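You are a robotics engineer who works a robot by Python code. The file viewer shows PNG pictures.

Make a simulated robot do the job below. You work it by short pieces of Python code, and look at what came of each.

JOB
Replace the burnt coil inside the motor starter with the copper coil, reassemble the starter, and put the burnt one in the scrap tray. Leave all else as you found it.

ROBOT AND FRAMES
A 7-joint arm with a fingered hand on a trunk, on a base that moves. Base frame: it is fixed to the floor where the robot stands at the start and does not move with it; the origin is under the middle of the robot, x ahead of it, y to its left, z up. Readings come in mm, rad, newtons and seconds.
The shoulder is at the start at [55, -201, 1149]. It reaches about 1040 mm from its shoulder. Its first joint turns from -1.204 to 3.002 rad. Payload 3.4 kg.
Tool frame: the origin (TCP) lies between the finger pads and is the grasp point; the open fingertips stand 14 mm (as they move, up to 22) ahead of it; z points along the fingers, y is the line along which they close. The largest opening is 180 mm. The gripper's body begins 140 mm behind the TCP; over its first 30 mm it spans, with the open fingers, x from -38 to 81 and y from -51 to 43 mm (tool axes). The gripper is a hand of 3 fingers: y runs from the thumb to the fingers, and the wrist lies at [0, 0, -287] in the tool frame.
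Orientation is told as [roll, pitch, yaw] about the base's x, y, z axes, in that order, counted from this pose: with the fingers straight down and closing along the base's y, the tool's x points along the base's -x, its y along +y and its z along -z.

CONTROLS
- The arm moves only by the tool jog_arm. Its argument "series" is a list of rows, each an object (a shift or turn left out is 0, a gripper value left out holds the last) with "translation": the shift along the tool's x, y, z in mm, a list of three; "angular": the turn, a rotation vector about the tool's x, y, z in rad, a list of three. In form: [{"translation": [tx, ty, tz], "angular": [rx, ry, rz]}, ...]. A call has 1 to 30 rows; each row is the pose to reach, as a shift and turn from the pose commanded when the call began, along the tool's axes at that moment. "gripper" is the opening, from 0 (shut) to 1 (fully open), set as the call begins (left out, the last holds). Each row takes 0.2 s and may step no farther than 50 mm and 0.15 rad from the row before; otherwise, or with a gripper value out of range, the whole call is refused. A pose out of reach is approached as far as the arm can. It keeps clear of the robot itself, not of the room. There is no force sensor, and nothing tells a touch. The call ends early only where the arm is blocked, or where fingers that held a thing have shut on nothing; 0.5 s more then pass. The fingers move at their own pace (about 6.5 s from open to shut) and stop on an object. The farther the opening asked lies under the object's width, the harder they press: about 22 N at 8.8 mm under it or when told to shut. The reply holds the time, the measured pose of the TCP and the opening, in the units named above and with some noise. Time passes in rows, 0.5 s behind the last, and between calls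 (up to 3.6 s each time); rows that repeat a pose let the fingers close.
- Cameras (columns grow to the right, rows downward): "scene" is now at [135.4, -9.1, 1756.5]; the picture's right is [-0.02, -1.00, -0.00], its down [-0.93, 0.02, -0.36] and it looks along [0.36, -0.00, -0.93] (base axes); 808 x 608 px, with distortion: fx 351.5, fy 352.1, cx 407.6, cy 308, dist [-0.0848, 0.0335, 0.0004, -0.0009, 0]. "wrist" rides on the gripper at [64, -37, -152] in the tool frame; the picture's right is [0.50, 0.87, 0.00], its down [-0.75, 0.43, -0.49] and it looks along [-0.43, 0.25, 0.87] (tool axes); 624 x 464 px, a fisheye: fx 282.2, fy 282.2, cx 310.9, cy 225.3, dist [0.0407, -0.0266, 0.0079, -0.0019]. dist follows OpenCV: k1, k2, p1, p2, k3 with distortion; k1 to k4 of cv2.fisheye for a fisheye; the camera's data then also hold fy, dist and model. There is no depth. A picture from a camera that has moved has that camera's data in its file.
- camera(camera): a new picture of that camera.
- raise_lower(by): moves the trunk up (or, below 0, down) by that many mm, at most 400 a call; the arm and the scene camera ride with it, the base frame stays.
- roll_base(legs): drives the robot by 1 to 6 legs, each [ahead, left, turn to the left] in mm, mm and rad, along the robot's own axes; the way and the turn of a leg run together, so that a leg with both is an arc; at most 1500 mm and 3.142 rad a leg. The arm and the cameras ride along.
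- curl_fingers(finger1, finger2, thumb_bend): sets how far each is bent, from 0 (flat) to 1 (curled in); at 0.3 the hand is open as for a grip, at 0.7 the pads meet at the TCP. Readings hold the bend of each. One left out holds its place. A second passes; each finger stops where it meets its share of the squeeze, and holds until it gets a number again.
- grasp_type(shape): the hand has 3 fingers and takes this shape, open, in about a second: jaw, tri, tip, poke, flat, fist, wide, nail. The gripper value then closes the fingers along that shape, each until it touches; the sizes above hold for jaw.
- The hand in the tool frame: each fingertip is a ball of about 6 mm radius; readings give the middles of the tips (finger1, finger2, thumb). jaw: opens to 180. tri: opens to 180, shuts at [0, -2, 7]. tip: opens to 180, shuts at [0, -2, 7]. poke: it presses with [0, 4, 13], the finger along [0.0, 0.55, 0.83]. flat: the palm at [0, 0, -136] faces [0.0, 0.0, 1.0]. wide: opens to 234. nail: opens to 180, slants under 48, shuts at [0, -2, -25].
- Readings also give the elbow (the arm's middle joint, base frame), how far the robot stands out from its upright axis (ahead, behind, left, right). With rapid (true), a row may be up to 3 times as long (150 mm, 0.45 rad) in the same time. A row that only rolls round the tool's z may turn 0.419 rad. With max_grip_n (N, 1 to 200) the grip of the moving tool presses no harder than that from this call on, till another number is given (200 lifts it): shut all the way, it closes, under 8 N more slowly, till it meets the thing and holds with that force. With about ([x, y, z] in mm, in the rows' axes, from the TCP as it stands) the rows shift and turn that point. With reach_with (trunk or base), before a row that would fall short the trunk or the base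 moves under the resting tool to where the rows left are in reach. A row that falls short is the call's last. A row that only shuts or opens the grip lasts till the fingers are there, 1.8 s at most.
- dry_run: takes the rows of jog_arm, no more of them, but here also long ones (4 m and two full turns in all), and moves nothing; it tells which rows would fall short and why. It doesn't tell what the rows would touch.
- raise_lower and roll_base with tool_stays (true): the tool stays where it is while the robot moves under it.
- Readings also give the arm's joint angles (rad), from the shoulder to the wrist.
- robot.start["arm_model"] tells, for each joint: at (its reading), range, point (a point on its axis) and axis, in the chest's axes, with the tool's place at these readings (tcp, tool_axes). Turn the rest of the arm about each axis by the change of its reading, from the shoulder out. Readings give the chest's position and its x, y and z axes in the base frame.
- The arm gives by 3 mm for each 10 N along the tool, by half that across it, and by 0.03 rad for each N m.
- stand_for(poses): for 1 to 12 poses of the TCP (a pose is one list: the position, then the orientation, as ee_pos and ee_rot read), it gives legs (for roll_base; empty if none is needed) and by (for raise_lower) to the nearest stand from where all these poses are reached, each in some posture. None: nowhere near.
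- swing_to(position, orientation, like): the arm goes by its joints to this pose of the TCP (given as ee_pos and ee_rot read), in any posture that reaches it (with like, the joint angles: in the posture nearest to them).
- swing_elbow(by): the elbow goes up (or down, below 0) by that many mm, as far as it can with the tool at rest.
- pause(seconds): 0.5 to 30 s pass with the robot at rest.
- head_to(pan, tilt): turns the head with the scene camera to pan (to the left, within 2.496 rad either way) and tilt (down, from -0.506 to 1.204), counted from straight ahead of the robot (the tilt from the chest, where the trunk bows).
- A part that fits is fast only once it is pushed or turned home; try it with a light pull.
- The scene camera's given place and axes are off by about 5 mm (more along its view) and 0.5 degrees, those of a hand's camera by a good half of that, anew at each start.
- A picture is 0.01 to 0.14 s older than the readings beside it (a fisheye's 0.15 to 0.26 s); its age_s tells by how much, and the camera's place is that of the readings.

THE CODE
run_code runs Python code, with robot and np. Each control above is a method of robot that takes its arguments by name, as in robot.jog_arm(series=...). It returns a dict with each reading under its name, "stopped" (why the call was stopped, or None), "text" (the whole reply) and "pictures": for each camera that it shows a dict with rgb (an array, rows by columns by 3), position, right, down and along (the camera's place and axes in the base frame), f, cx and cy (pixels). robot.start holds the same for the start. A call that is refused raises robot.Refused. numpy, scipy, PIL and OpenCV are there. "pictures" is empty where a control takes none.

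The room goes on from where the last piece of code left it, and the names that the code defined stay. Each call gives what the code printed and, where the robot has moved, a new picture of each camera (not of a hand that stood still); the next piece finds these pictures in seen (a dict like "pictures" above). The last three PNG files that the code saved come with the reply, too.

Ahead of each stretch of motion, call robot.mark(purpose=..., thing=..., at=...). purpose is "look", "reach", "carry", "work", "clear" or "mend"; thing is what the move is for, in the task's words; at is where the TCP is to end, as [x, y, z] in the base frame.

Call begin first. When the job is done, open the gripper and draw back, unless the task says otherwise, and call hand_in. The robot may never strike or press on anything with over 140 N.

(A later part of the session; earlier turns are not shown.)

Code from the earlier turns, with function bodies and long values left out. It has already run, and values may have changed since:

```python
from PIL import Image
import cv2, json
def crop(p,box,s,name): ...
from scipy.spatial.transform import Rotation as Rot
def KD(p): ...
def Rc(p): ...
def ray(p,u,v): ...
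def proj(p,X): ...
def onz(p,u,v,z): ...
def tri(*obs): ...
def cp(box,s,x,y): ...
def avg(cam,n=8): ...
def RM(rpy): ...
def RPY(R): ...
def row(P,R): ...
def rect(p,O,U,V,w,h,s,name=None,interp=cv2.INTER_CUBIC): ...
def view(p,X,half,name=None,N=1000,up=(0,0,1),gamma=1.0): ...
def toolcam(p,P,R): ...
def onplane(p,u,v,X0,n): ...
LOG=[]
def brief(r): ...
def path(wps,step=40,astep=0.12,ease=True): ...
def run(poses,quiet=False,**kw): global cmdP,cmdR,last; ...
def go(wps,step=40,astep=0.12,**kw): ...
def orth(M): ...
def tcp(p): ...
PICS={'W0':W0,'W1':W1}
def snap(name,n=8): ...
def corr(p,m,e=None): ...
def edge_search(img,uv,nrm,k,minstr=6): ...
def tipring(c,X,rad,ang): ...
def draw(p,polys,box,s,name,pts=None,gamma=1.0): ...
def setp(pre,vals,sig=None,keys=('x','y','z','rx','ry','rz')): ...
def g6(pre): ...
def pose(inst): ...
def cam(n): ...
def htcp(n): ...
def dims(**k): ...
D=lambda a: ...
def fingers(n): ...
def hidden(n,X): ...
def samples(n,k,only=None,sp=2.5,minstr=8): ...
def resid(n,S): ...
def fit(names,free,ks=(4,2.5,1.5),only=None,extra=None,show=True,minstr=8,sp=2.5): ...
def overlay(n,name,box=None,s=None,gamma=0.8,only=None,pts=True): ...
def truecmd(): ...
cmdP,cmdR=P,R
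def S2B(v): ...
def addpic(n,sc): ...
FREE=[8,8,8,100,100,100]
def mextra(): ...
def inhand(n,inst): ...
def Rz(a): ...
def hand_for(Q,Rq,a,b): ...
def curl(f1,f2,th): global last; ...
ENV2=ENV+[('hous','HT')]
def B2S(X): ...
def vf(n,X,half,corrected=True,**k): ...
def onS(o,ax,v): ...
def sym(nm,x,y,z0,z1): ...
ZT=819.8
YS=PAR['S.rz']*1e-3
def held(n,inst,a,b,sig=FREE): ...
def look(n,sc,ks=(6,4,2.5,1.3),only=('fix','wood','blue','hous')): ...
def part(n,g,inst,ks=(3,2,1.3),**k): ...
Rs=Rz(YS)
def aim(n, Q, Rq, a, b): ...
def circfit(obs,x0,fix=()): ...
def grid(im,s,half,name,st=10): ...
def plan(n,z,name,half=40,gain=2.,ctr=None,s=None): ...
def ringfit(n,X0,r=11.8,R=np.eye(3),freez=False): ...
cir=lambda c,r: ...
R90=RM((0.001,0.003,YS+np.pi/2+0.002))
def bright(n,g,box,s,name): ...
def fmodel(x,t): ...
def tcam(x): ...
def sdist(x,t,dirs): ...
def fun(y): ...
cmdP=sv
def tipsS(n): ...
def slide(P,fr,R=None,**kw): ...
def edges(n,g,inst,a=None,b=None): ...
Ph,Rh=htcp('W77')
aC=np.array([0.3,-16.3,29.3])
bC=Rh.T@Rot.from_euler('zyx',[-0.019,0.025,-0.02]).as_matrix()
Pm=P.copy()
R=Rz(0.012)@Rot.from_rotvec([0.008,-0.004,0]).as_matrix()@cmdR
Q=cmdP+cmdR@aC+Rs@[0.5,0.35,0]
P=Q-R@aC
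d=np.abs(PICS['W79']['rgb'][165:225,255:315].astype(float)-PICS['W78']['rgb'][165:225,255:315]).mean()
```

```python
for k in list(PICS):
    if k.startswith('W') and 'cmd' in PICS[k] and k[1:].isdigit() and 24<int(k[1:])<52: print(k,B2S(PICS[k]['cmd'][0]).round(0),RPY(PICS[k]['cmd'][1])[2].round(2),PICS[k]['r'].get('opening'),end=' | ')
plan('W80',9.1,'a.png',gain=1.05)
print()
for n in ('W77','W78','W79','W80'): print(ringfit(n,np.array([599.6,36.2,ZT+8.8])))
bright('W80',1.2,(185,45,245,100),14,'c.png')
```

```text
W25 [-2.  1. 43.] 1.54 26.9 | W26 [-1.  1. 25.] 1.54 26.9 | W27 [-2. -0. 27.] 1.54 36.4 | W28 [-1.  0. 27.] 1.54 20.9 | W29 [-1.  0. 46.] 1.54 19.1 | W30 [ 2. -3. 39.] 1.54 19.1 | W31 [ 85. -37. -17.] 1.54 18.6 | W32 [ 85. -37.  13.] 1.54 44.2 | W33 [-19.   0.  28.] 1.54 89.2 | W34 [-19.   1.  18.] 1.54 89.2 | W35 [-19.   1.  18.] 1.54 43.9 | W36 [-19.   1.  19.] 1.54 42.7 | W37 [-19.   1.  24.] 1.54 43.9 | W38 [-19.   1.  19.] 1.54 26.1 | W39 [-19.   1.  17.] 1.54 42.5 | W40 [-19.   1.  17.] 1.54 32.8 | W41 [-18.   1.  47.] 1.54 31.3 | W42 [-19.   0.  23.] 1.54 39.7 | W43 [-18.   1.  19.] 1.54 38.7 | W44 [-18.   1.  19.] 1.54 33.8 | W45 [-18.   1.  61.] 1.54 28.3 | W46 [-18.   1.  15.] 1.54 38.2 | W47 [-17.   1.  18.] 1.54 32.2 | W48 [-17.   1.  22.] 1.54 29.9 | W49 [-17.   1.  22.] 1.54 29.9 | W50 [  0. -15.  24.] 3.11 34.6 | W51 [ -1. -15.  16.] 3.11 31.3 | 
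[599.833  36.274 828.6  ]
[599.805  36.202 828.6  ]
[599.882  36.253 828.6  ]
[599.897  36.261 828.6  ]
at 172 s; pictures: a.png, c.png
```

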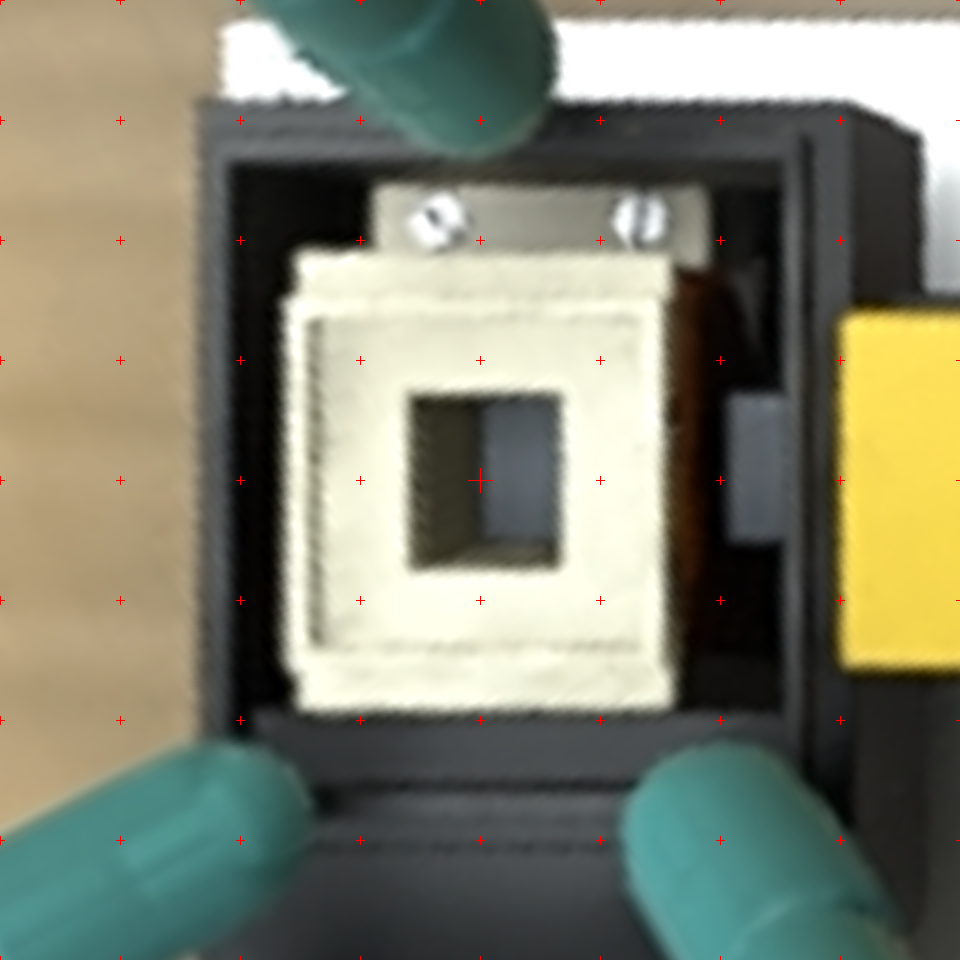

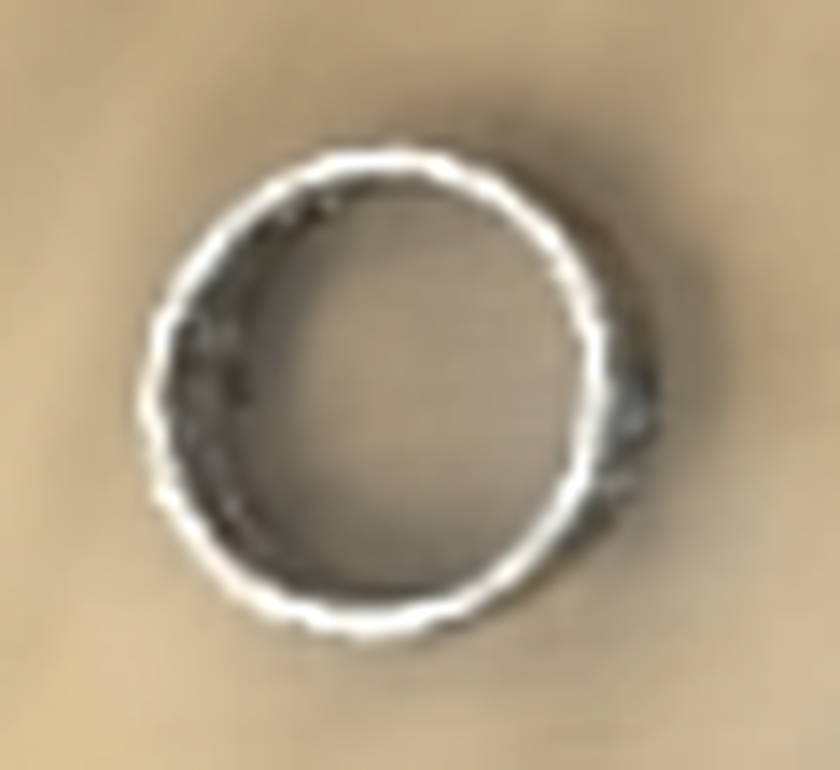

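```python
plan('W34',9.1,'a.png',gain=2.)
for i in range(22,34):
    r=LOG[i]; print(i,r.get('time'),B2S(np.array(r['ee_pos'])).round(1),round(r['ee_rot'][2],3),r.get('opening'),r.get('fingertips'))
ims=[Image.fromarray(np.clip(PICS[n]['rgb']*1.5,0,255).astype(np.uint8)).crop((255,145,365,255)).resize((440,440),Image.LANCZOS) for n in ('W25','W26','W28','W29','W30','W31')]
W=Image.new('RGB',(1320,880))
for i,im in enumerate(ims): W.paste(im,(440*(i%3),440*(i//3)))
W.save('b.png')
```

```text
22 45.6 [ 1.4  0.6 43.8] 1.539 39.5 [[22.3, 13.1, 7.1], [-21.8, 13.3, 6.3], [0.6, -25.3, 7.2]]
23 46.8 [-1.9 -0.  24. ] 1.539 39.5 [[22.3, 13.1, 7.1], [-21.8, 13.3, 6.3], [0.6, -25.3, 7.2]]
24 48.1 [-1.2  1.8 24. ] 1.539 26.8 [[18.4, 9.4, 7.3], [-16.5, 9.2, 7.1], [-0.6, -17.0, 5.8]]
25 51.4 [-2.   0.5 42.9] 1.539 26.9 [[18.4, 9.4, 7.3], [-16.5, 9.2, 7.1], [-0.6, -17.0, 5.8]]
26 57.4 [-1.7  1.6 25.3] 1.539 26.9 [[18.4, 9.4, 7.3], [-16.5, 9.2, 7.1], [-0.6, -17.0, 5.8]]
27 62.1 [-2.   1.7 26.2] 1.539 36.4 [[21.2, 11.5, 6.9], [-21.9, 11.7, 6.8], [-0.1, -24.5, 6.4]]
28 64.1 [-1.9  1.2 26.7] 1.539 20.9 [[14.7, 8.7, 6.4], [-14.6, 9.3, 6.9], [-0.5, -16.9, 7.1]]
29 65.4 [-1.9  1.3 46.7] 1.539 19.1 [[13.0, 8.0, 7.2], [-13.6, 8.5, 7.5], [-0.1, -14.1, 7.6]]
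30 66.4 [ 2.5 -3.2 38.7] 1.539 19.1 [[13.0, 8.0, 7.2], [-13.6, 8.5, 7.5], [-0.1, -14.1, 7.6]]
31 69.6 [ 86.  -38.1 -16. ] 1.536 18.6 [[14.5, 6.5, 7.8], [-13.8, 9.1, 6.7], [-0.1, -14.1, 7.6]]
32 72.7 [ 85.3 -36.9  14. ] 1.533 44.2 [[25.1, 14.3, 6.8], [-23.7, 13.9, 6.6], [0.0, -27.6, 7.3]]
33 74.8 [-19.4   1.4  28.5] 1.537 89.2 [[44.4, 26.3, 6.9], [-44.1, 25.9, 6.7], [-0.6, -51.3, 6.8]]
at 172 s; pictures: a.png, b.png
```

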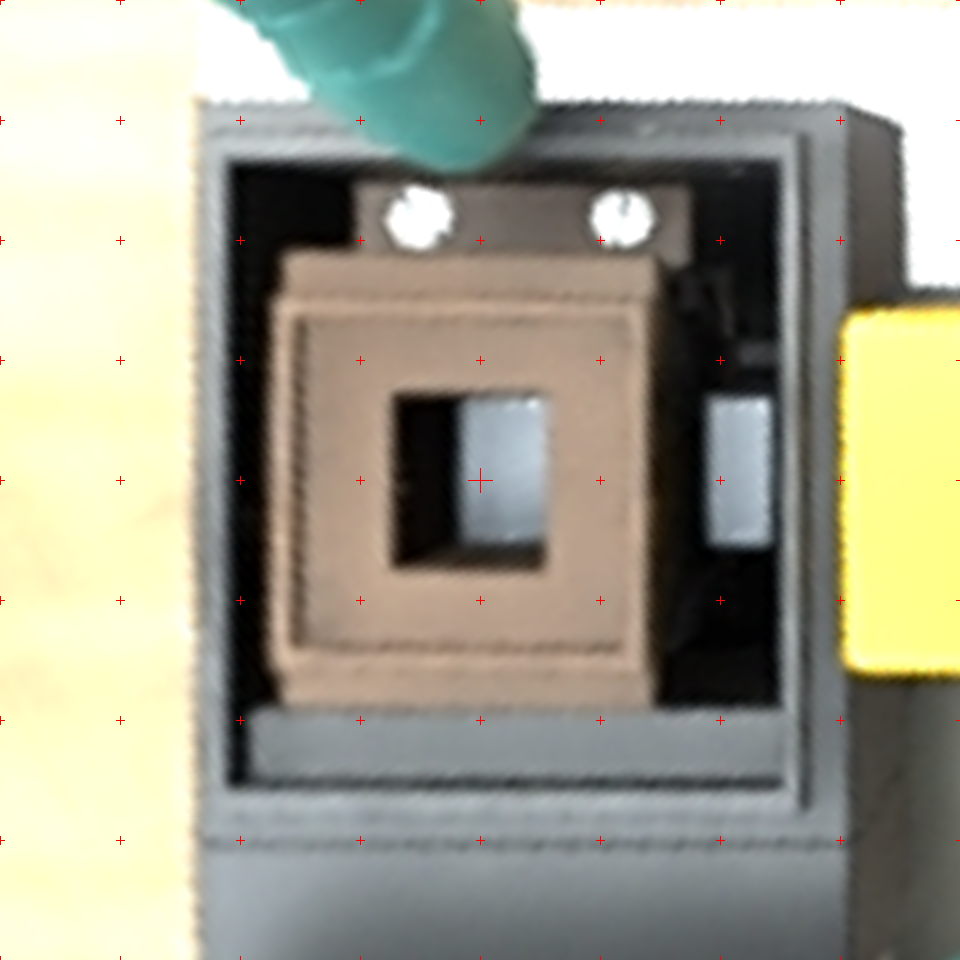

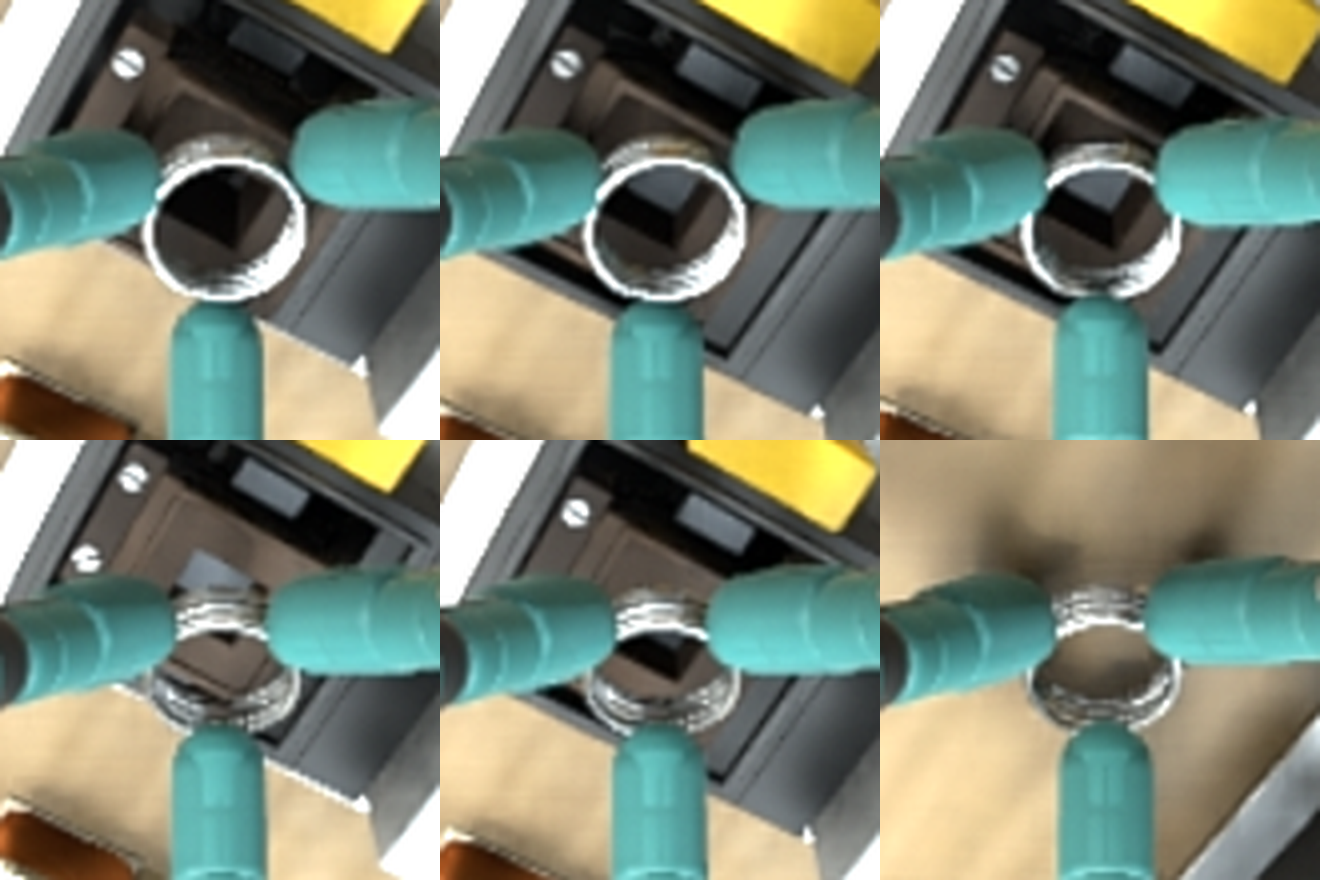

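```python
slide(cmdP+[2,0,20],[.2,.6,1],R=R90)
spT=np.array([599.85,36.25,ZT+8.8])
robot.mark(purpose='reach',thing='spring',at=[599.8,36.2,835])
T=np.array([599.4,36.0,0])
ps=path([((525,68,902),None),((575,46,895),None),(T+[-2,1,870],None),(T+[0,0,848],None)],14); ps+=[(T+[0,0,846.3],R90),(T+[0,0,846],R90)]
run(ps,gripper=0.175,max_grip_n=4)
snap('W81'); look('W81',ENV2); X=ringfit('W81',spT); print(X); P,R=htcp('W81'); print(R.T@(X-P))
bright('W81',1.3,(245,135,375,255),8,'a.png')
```

```text
t 173.2 pos [504.6, 77.2, 895.2] rot [0.001, -0.002, 1.535] open 48.2 bend [0.63, 0.63, 0.51] stopped None
  tips [[20.1, 11.6, 6.3], [-19.8, 10.7, 6.9], [0.4, -49.1, 6.6]] q [1.988, 0.239, -1.88, 1.562, -1.269, 1.347, 1.279]
  cmd [503.458  76.268 895.536] [0.001 0.003 1.539] err [ 1.142  0.932 -0.336]
t 176.0 pos [599.2, 36.4, 846.6] rot [0.002, -0.002, 1.533] open 31.2 bend [0.63, 0.63, 0.63] stopped None
  tips [[19.1, 11.1, 7.2], [-19.8, 10.7, 6.9], [0.6, -21.9, 7.5]] q [1.885, 0.253, -1.936, 1.297, -1.295, 1.328, 1.012]
  cmd [599.4  36.  846. ] [0.001 0.003 1.539] err [-0.2  0.4  0.6]
W81 tcp from cam [597.728  36.586 846.864] [ 0.002 -0.     1.533] minus cmd [-1.672  0.586  0.864]
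W81 hand [600.026  36.168 846.29 ] [ 0.002 -0.002  1.534] minus cmd [0.626 0.168 0.29 ] res 0.24
[599.479  36.376 828.6  ]
[-0.146  0.526 17.692]
at 176 s; pictures: scene, wrist, a.png
```

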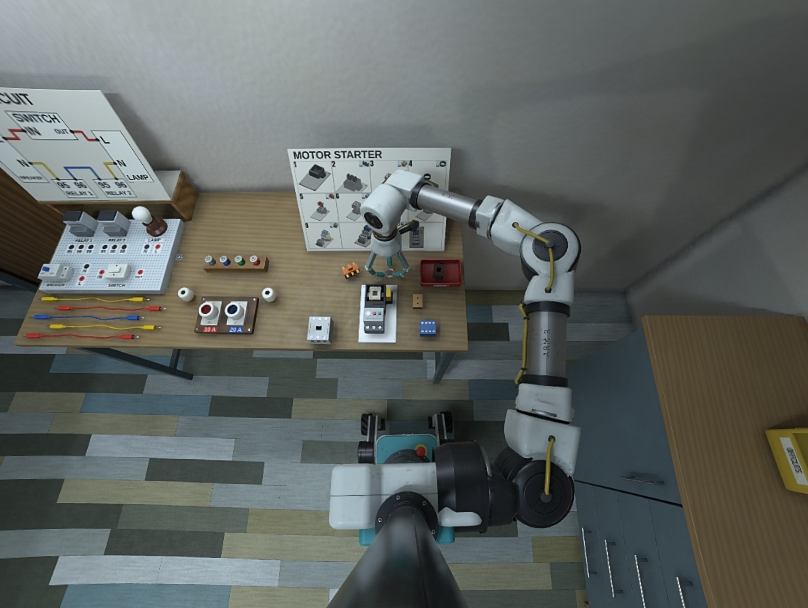

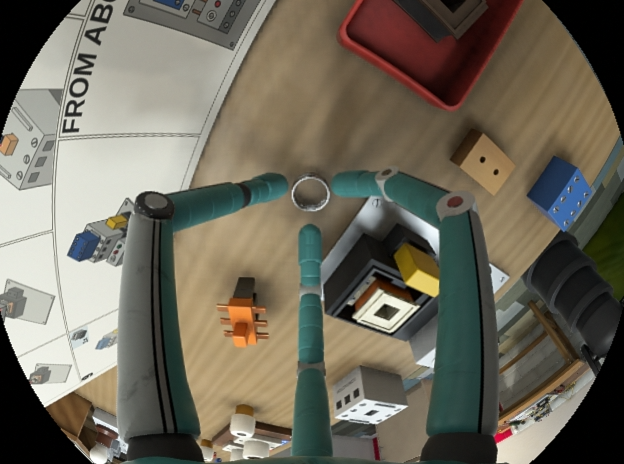

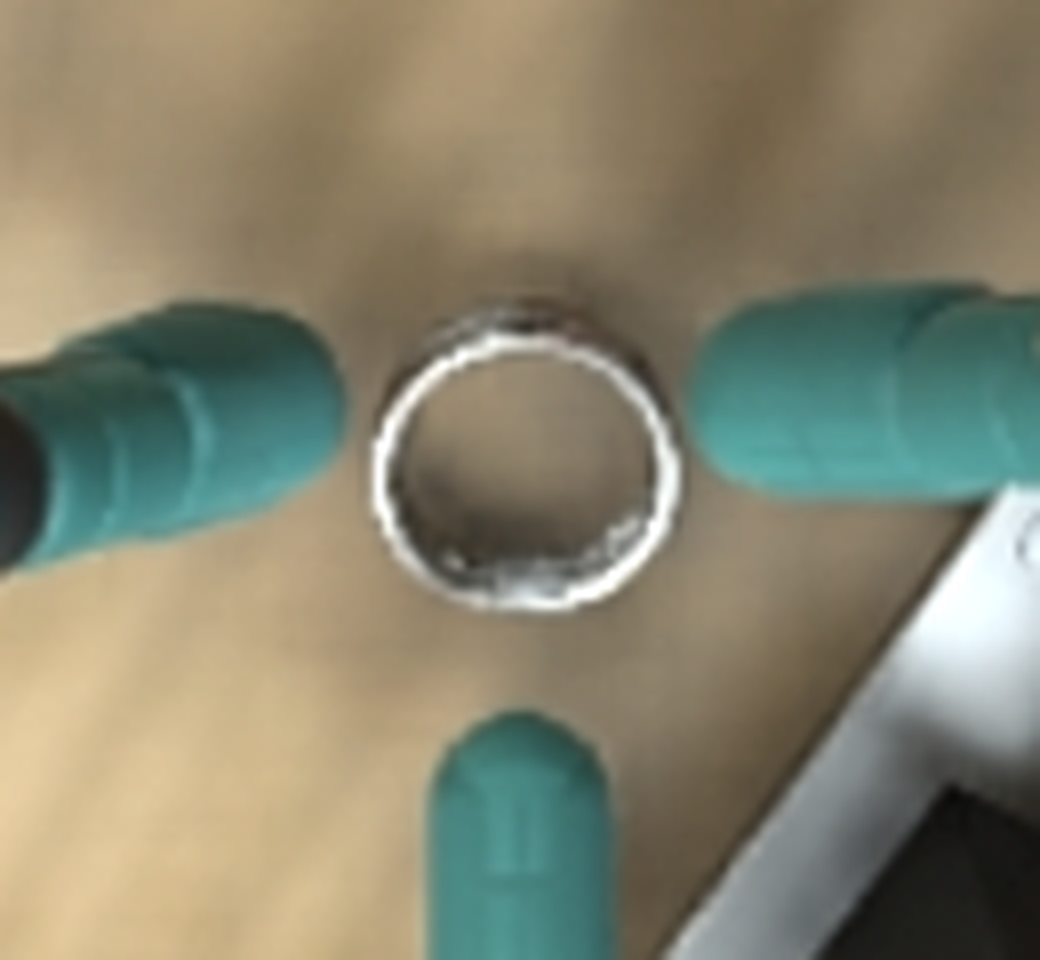

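```python
slide((599.0,36.1,834.9),[.35,.75,.96,1])
snap('W82'); look('W82',ENV2); X=ringfit('W82',spT); print(X); P,R=htcp('W82'); print(R.T@(X-P))
bright('W82',1.3,(245,135,375,255),8,'a.png')
```

```text
t 177.1 pos [599.7, 36.7, 834.6] rot [0.002, -0.002, 1.533] open 31.2 bend [0.63, 0.63, 0.63] stopped None
  tips [[19.1, 11.1, 7.2], [-19.8, 10.7, 6.9], [0.6, -21.9, 7.5]] q [1.869, 0.251, -1.941, 1.293, -1.306, 1.312, 1.012]
  cmd [599.   36.1 834.9] [0.001 0.003 1.539] err [ 0.7  0.6 -0.3]
W82 tcp from cam [599.011  38.399 834.28 ] [ 0.001 -0.002  1.533] minus cmd [ 0.011  2.299 -0.62 ]
W82 hand [600.291  36.089 834.573] [ 0.002 -0.004  1.534] minus cmd [ 1.291 -0.011 -0.327] res 0.2
[599.353  36.356 828.6  ]
[-0.212  0.938  5.976]
at 177 s; pictures: scene, wrist, a.png
```

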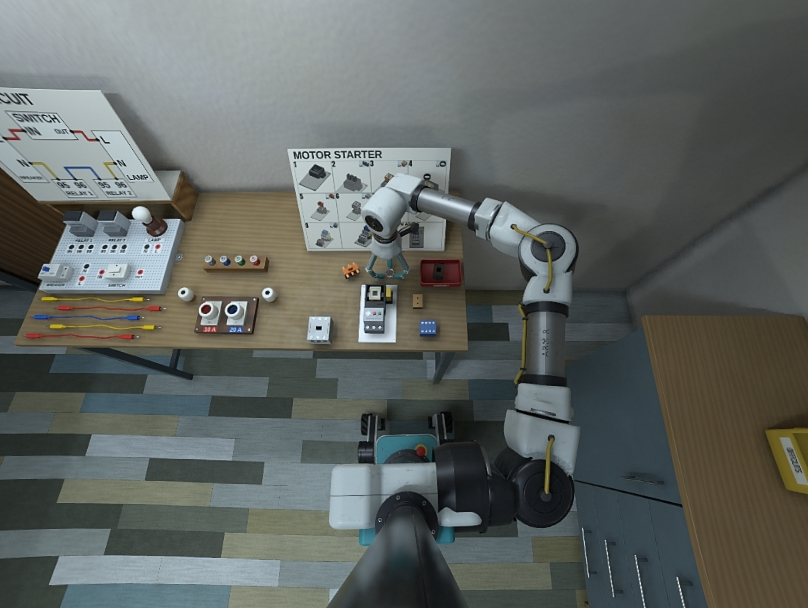

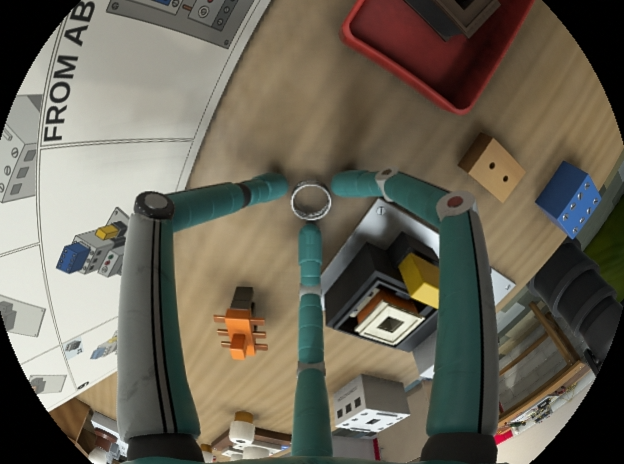

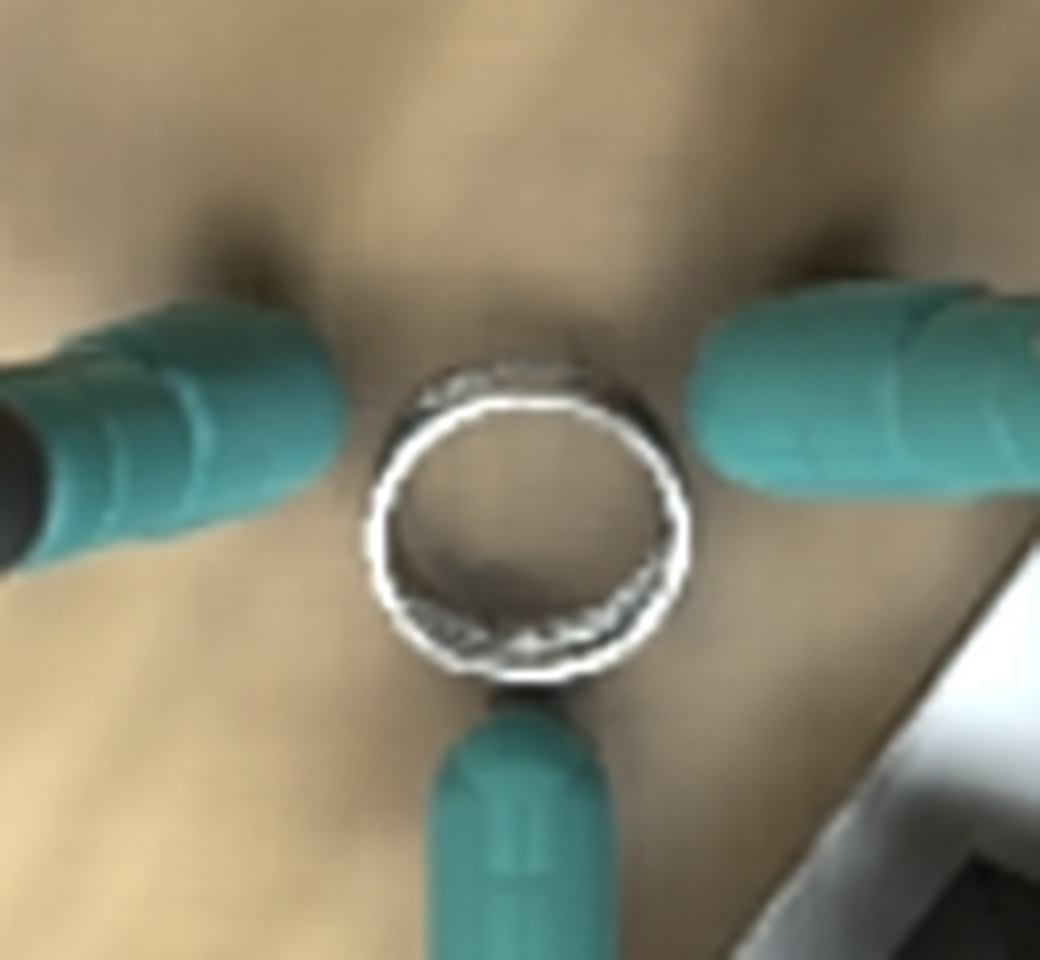

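```python
run([(cmdP,cmdR)],gripper=0.095,max_grip_n=4)
snap('W83'); look('W83',ENV2); X=ringfit('W83',spT); print(X); P,R=htcp('W83'); print(R.T@(X-P))
bright('W83',1.3,(245,135,375,255),8,'a.png')
```

```text
t 178.1 pos [599.8, 36.8, 834.1] rot [0.003, -0.002, 1.534] open 22.2 bend [0.66, 0.65, 0.65] stopped None
  tips [[14.1, 9.1, 7.2], [-14.7, 9.1, 7.5], [0.1, -16.0, 7.2]] q [1.869, 0.25, -1.941, 1.292, -1.306, 1.312, 1.012]
  cmd [599.   36.1 834.9] [0.001 0.003 1.539] err [ 0.8  0.7 -0.8]
W83 tcp from cam [599.084  38.538 833.86 ] [ 0.001 -0.002  1.534] minus cmd [ 0.084  2.438 -1.04 ]
W83 hand [600.189  36.2   833.531] [ 0.002 -0.003  1.534] minus cmd [ 1.189  0.1   -1.369] res 0.21
[599.178  37.715 828.6  ]
[-1.464  1.058  4.936]
at 178 s; pictures: scene, wrist, a.png
```

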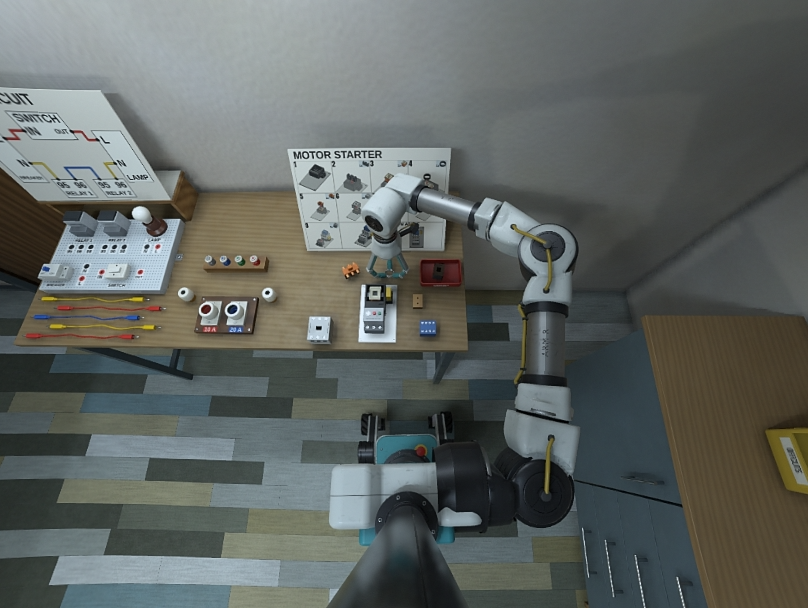

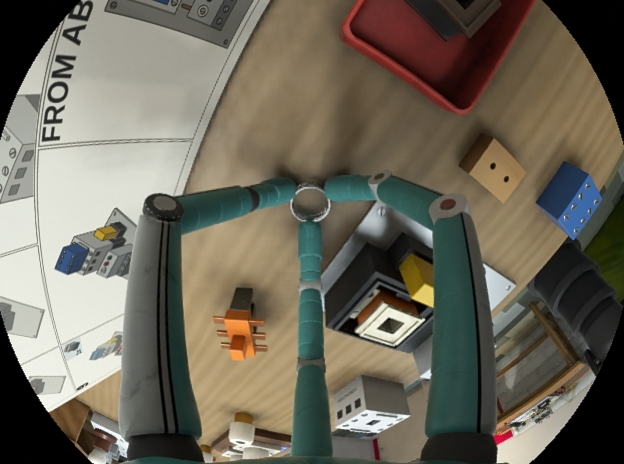

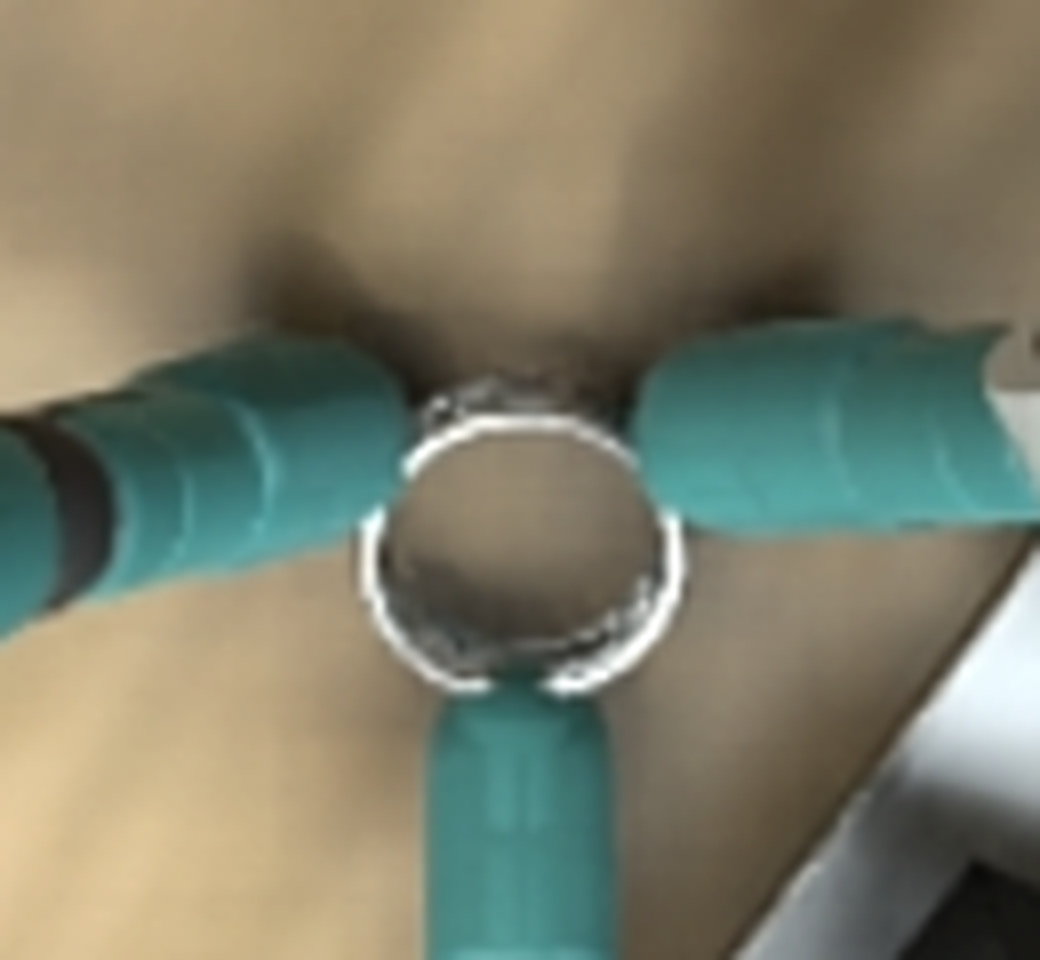

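```python
T=S2B((0.7,-2.0,28.5)); P0=cmdP.copy()
robot.mark(purpose='carry',thing='spring',at=S2B((1,-1.8,24.5)).round(1).tolist())
ps=[(P0+[0,0,3],R90)]+path([(P0+[0,0,25],None),(P0+[-12,6,55],None),((555,60,900),None),(T+[6,-2,13],None),(T+[0,0,2],None)],14)+[(T+[0,0,.3],R90),(T,R90)]
run(ps)
snap('W84'); look('W84',ENV2); P,R=htcp('W84'); X=ringfit('W84',P+R@[-1.4,1.05,5.1]); print(B2S(X),R.T@(X-P))
bright('W84',1.1,(245,135,375,255),8,'a.png'); plan('W84',9.1,'b.png',gain=1.05)
```

```text
t 181.3 pos [519.7, 74.4, 885.9] rot [0.003, -0.002, 1.534] open 21.6 bend [0.65, 0.65, 0.65] stopped None
  tips [[14.1, 9.1, 7.2], [-14.7, 9.1, 7.5], [0.1, -16.0, 7.2]] q [1.963, 0.236, -1.883, 1.515, -1.285, 1.347, 1.243]
  cmd [519.471  74.338 884.065] [0.001 0.003 1.539] err [0.229 0.062 1.835]
W84 tcp from cam [519.052  75.353 883.66 ] [ 0.002 -0.003  1.532] minus cmd [-0.419  1.015 -0.404]
W84 hand [520.447  74.423 884.44 ] [ 0.002 -0.003  1.534] minus cmd [0.976 0.085 0.375] res 0.14
[ 0.518 -0.527 23.782] [-1.335  1.148  5.1  ]
at 181 s; pictures: scene, wrist, a.png, b.png
```

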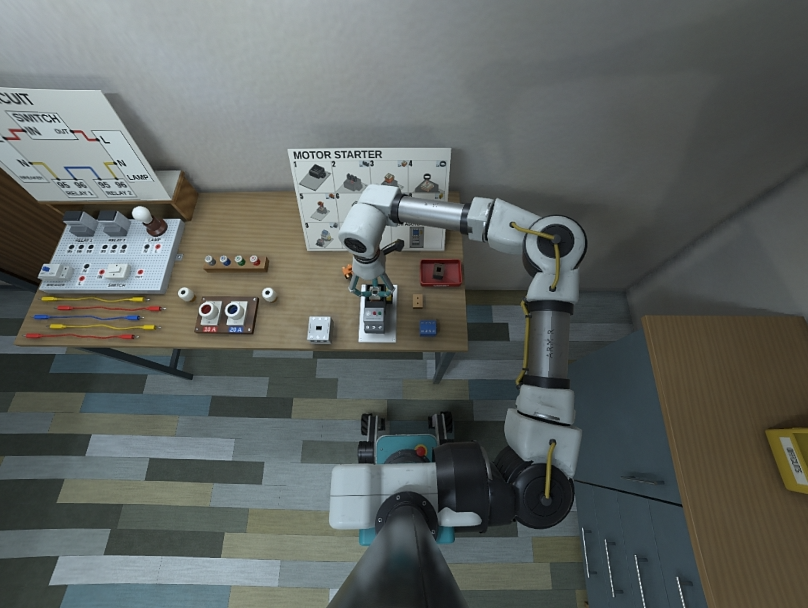

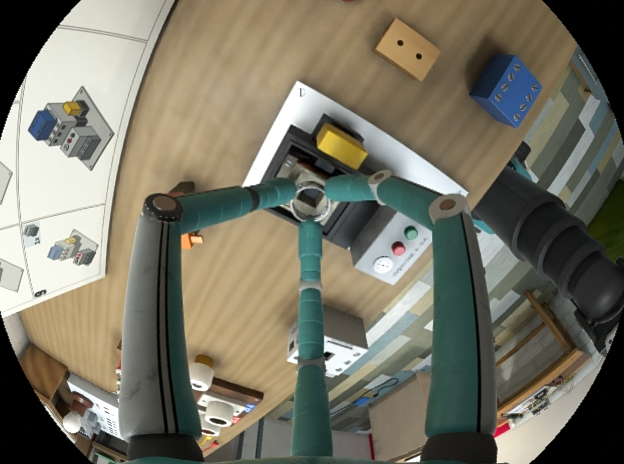

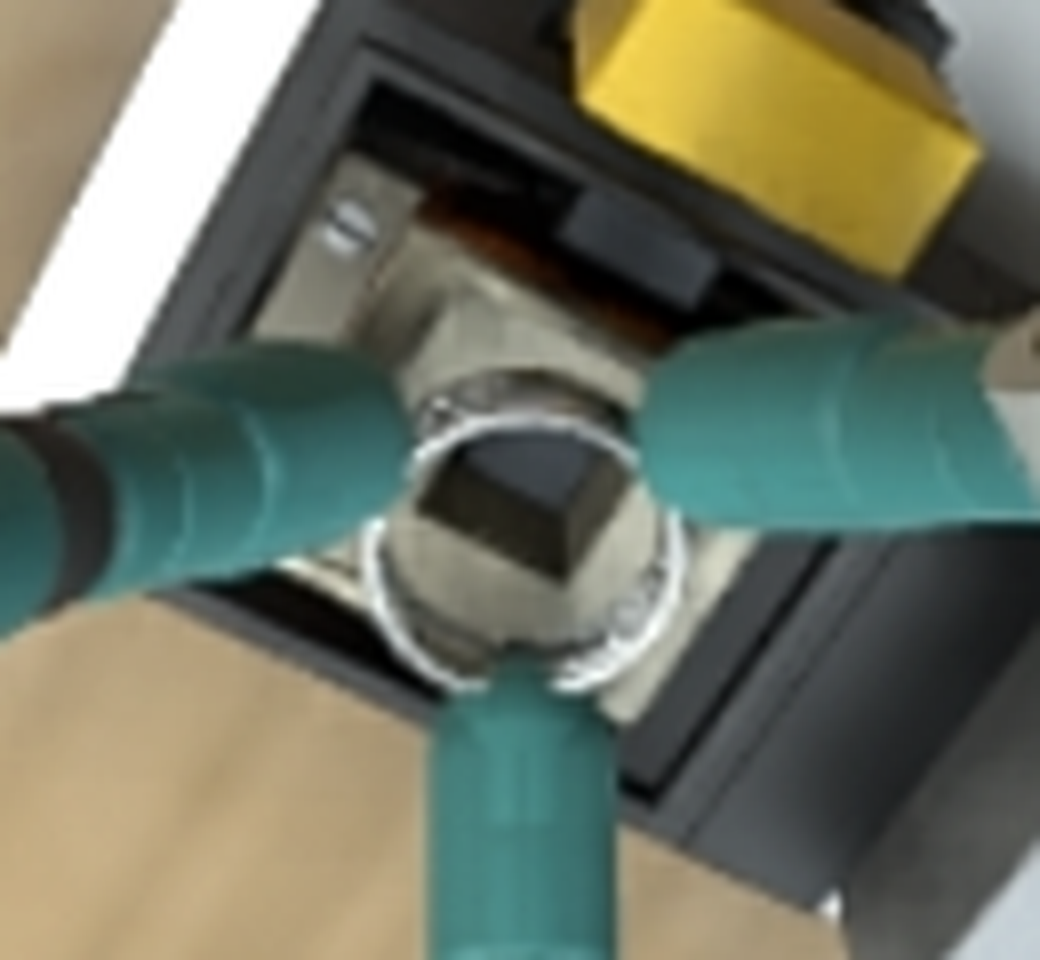

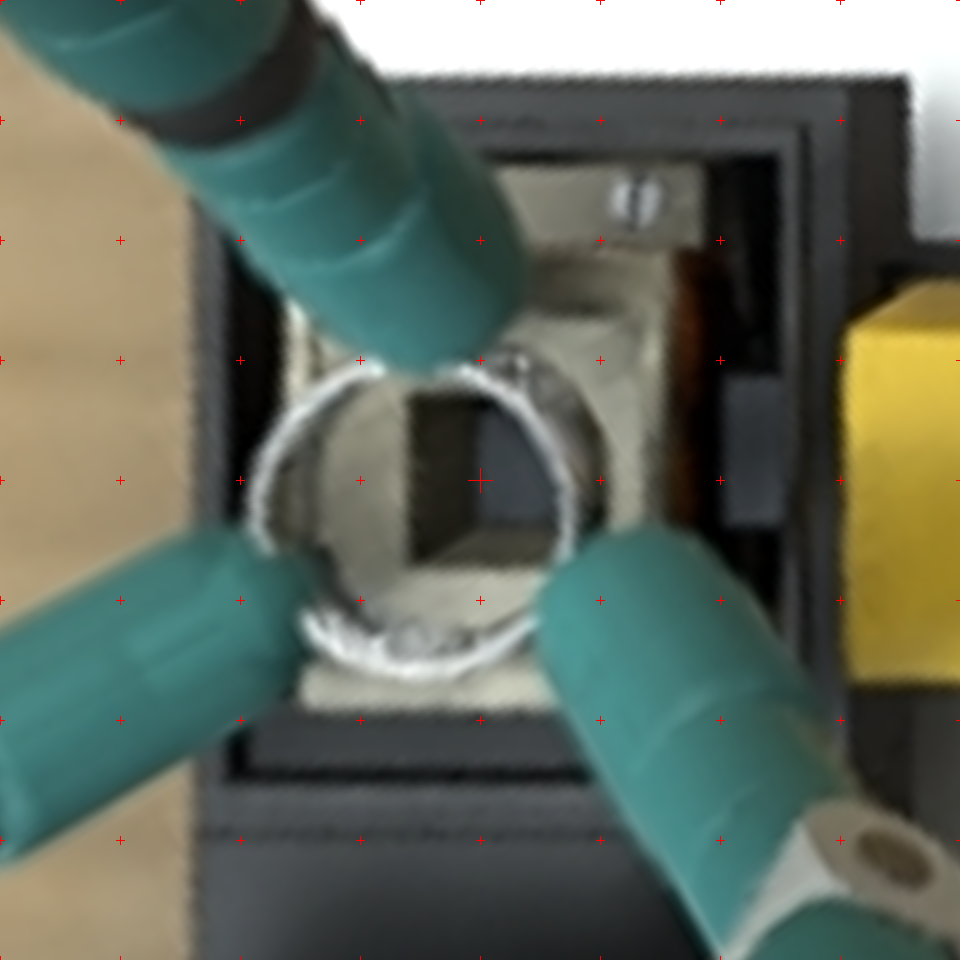

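```python
slide(cmdP+[-0.6,0,-3.4],[.45,.85,1,1])
snap('W85'); look('W85',ENV2); P,R=htcp('W85'); X=ringfit('W85',P+R@[-1.4,1.05,5.1]); print(B2S(X),R.T@(X-P))
plan('W85',9.1,'b.png',gain=1.2)
```

```text
t 182.3 pos [518.5, 75.6, 881.0] rot [0.003, -0.002, 1.534] open 21.6 bend [0.65, 0.65, 0.65] stopped None
  tips [[14.1, 9.1, 7.2], [-14.7, 9.1, 7.5], [0.1, -16.0, 7.2]] q [1.958, 0.236, -1.887, 1.517, -1.288, 1.344, 1.244]
  cmd [518.871  74.338 880.665] [0.001 0.003 1.539] err [-0.371  1.262  0.335]
W85 tcp from cam [518.02   74.896 881.3  ] [ 0.002 -0.002  1.532] minus cmd [-0.851  0.559  0.635]
W85 hand [519.554  74.343 880.596] [ 0.002 -0.003  1.534] minus cmd [ 0.683  0.005 -0.069] res 0.14
[-0.348 -0.542 19.938] [-1.431  1.122  5.1  ]
at 182 s; pictures: scene, wrist, b.png
```

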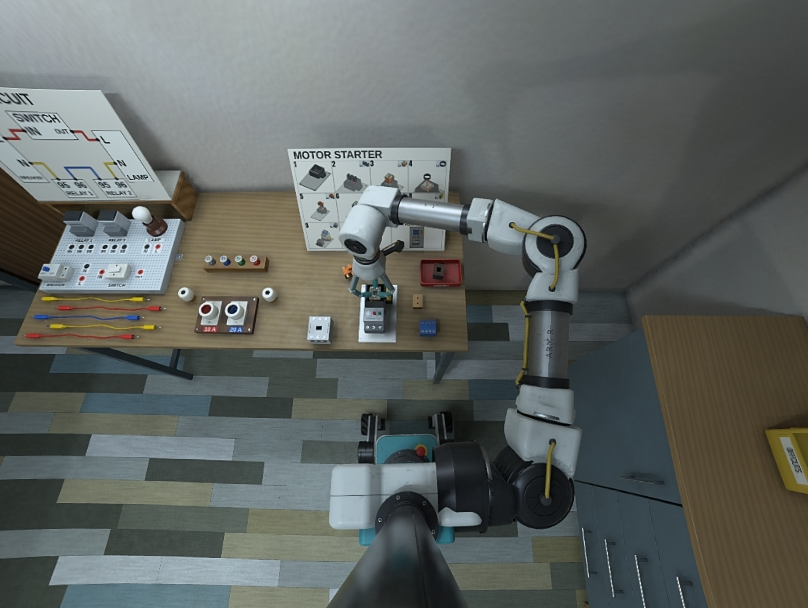

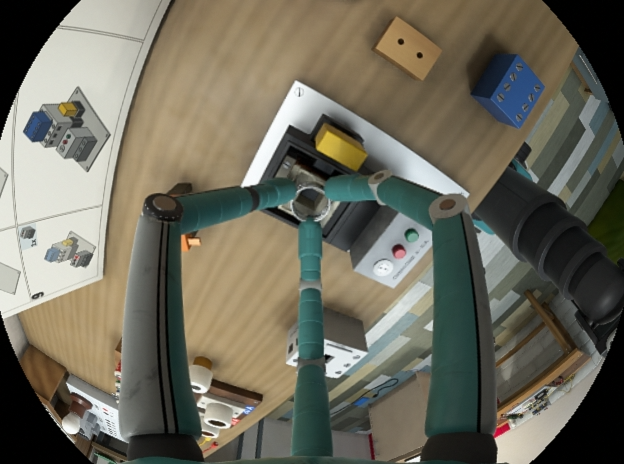

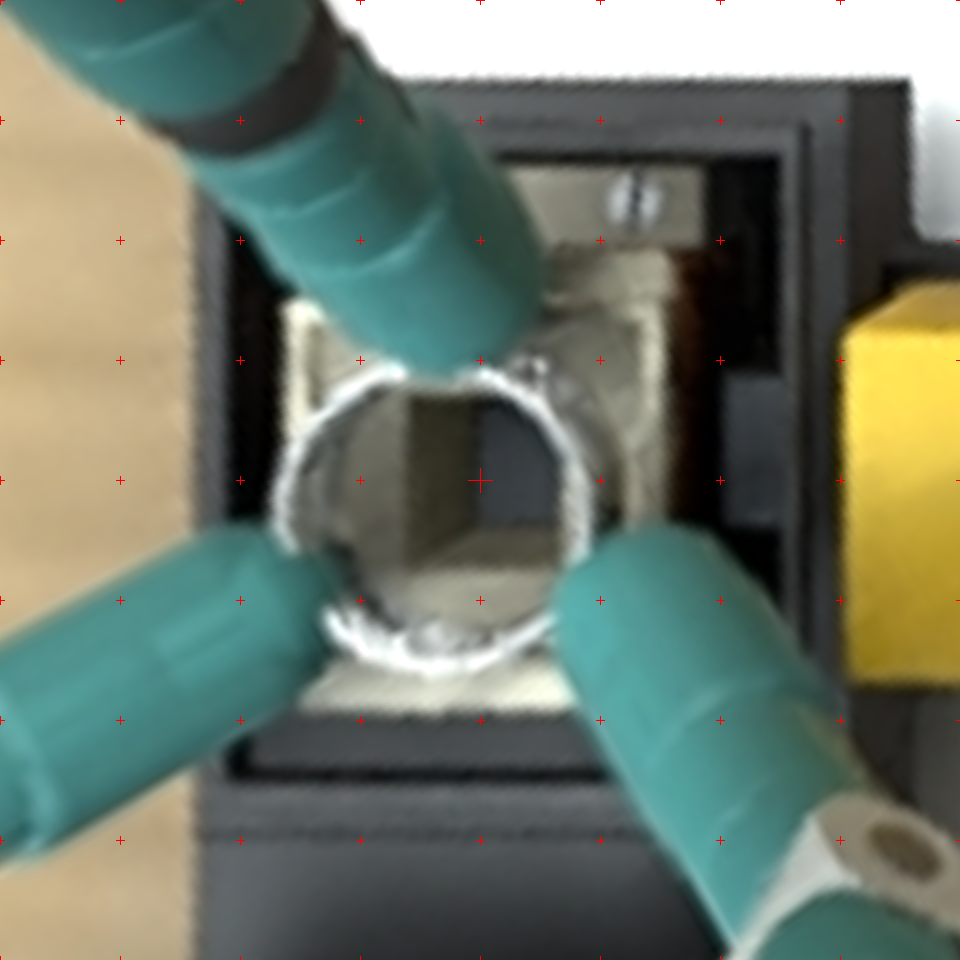

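```python
robot.mark(purpose='clear',thing='spring',at=(cmdP+[0,0,25]).round(1).tolist())
run([(cmdP+[0.1,0,-0.4],cmdR)]*3,gripper=0.18)
snap('W86'); look('W86',ENV2); X=ringfit('W86',S2B((0,-0.5,18))); print(B2S(X))
plan('W86',9.1,'b.png',gain=1.1)
for n in ('W20','W21','W22','W23','W27'):
    try: print(n,B2S(PICS[n]['cmd'][0]).round(0),B2S(ringfit(n,S2B((0,0.5,18)))))
    except Exception as e: print(n,e)
```

```text
t 183.9 pos [518.8, 75.6, 880.0] rot [0.001, 0.0, 1.531] open 33.4 bend [0.63, 0.63, 0.63] stopped None
  tips [[19.7, 12.2, 7.3], [-20.2, 10.8, 7.7], [0.5, -22.1, 7.2]] q [1.957, 0.236, -1.887, 1.518, -1.29, 1.342, 1.246]
  cmd [518.971  74.338 880.265] [0.001 0.003 1.539] err [-0.171  1.262 -0.265]
W86 tcp from cam [518.486  75.204 879.765] [ 0.001 -0.002  1.533] minus cmd [-0.485  0.866 -0.5  ]
W86 hand [519.544  74.496 879.059] [ 0.002 -0.003  1.534] minus cmd [ 0.573  0.158 -1.206] res 0.15
[ 0.098 -0.087 18.   ]
W20 [76. 79. 14.] [-1.709  0.239 18.   ]
W21 [76. 79. 41.] [-1.351  0.295 18.   ]
W22 [ 0.  0. 43.] [-1.086  0.574 18.   ]
W23 [-2. -0. 24.] [-0.972  0.372 18.   ]
W27 [-2. -0. 27.] [-0.877  1.196 18.   ]
at 184 s; pictures: scene, wrist, b.png
```

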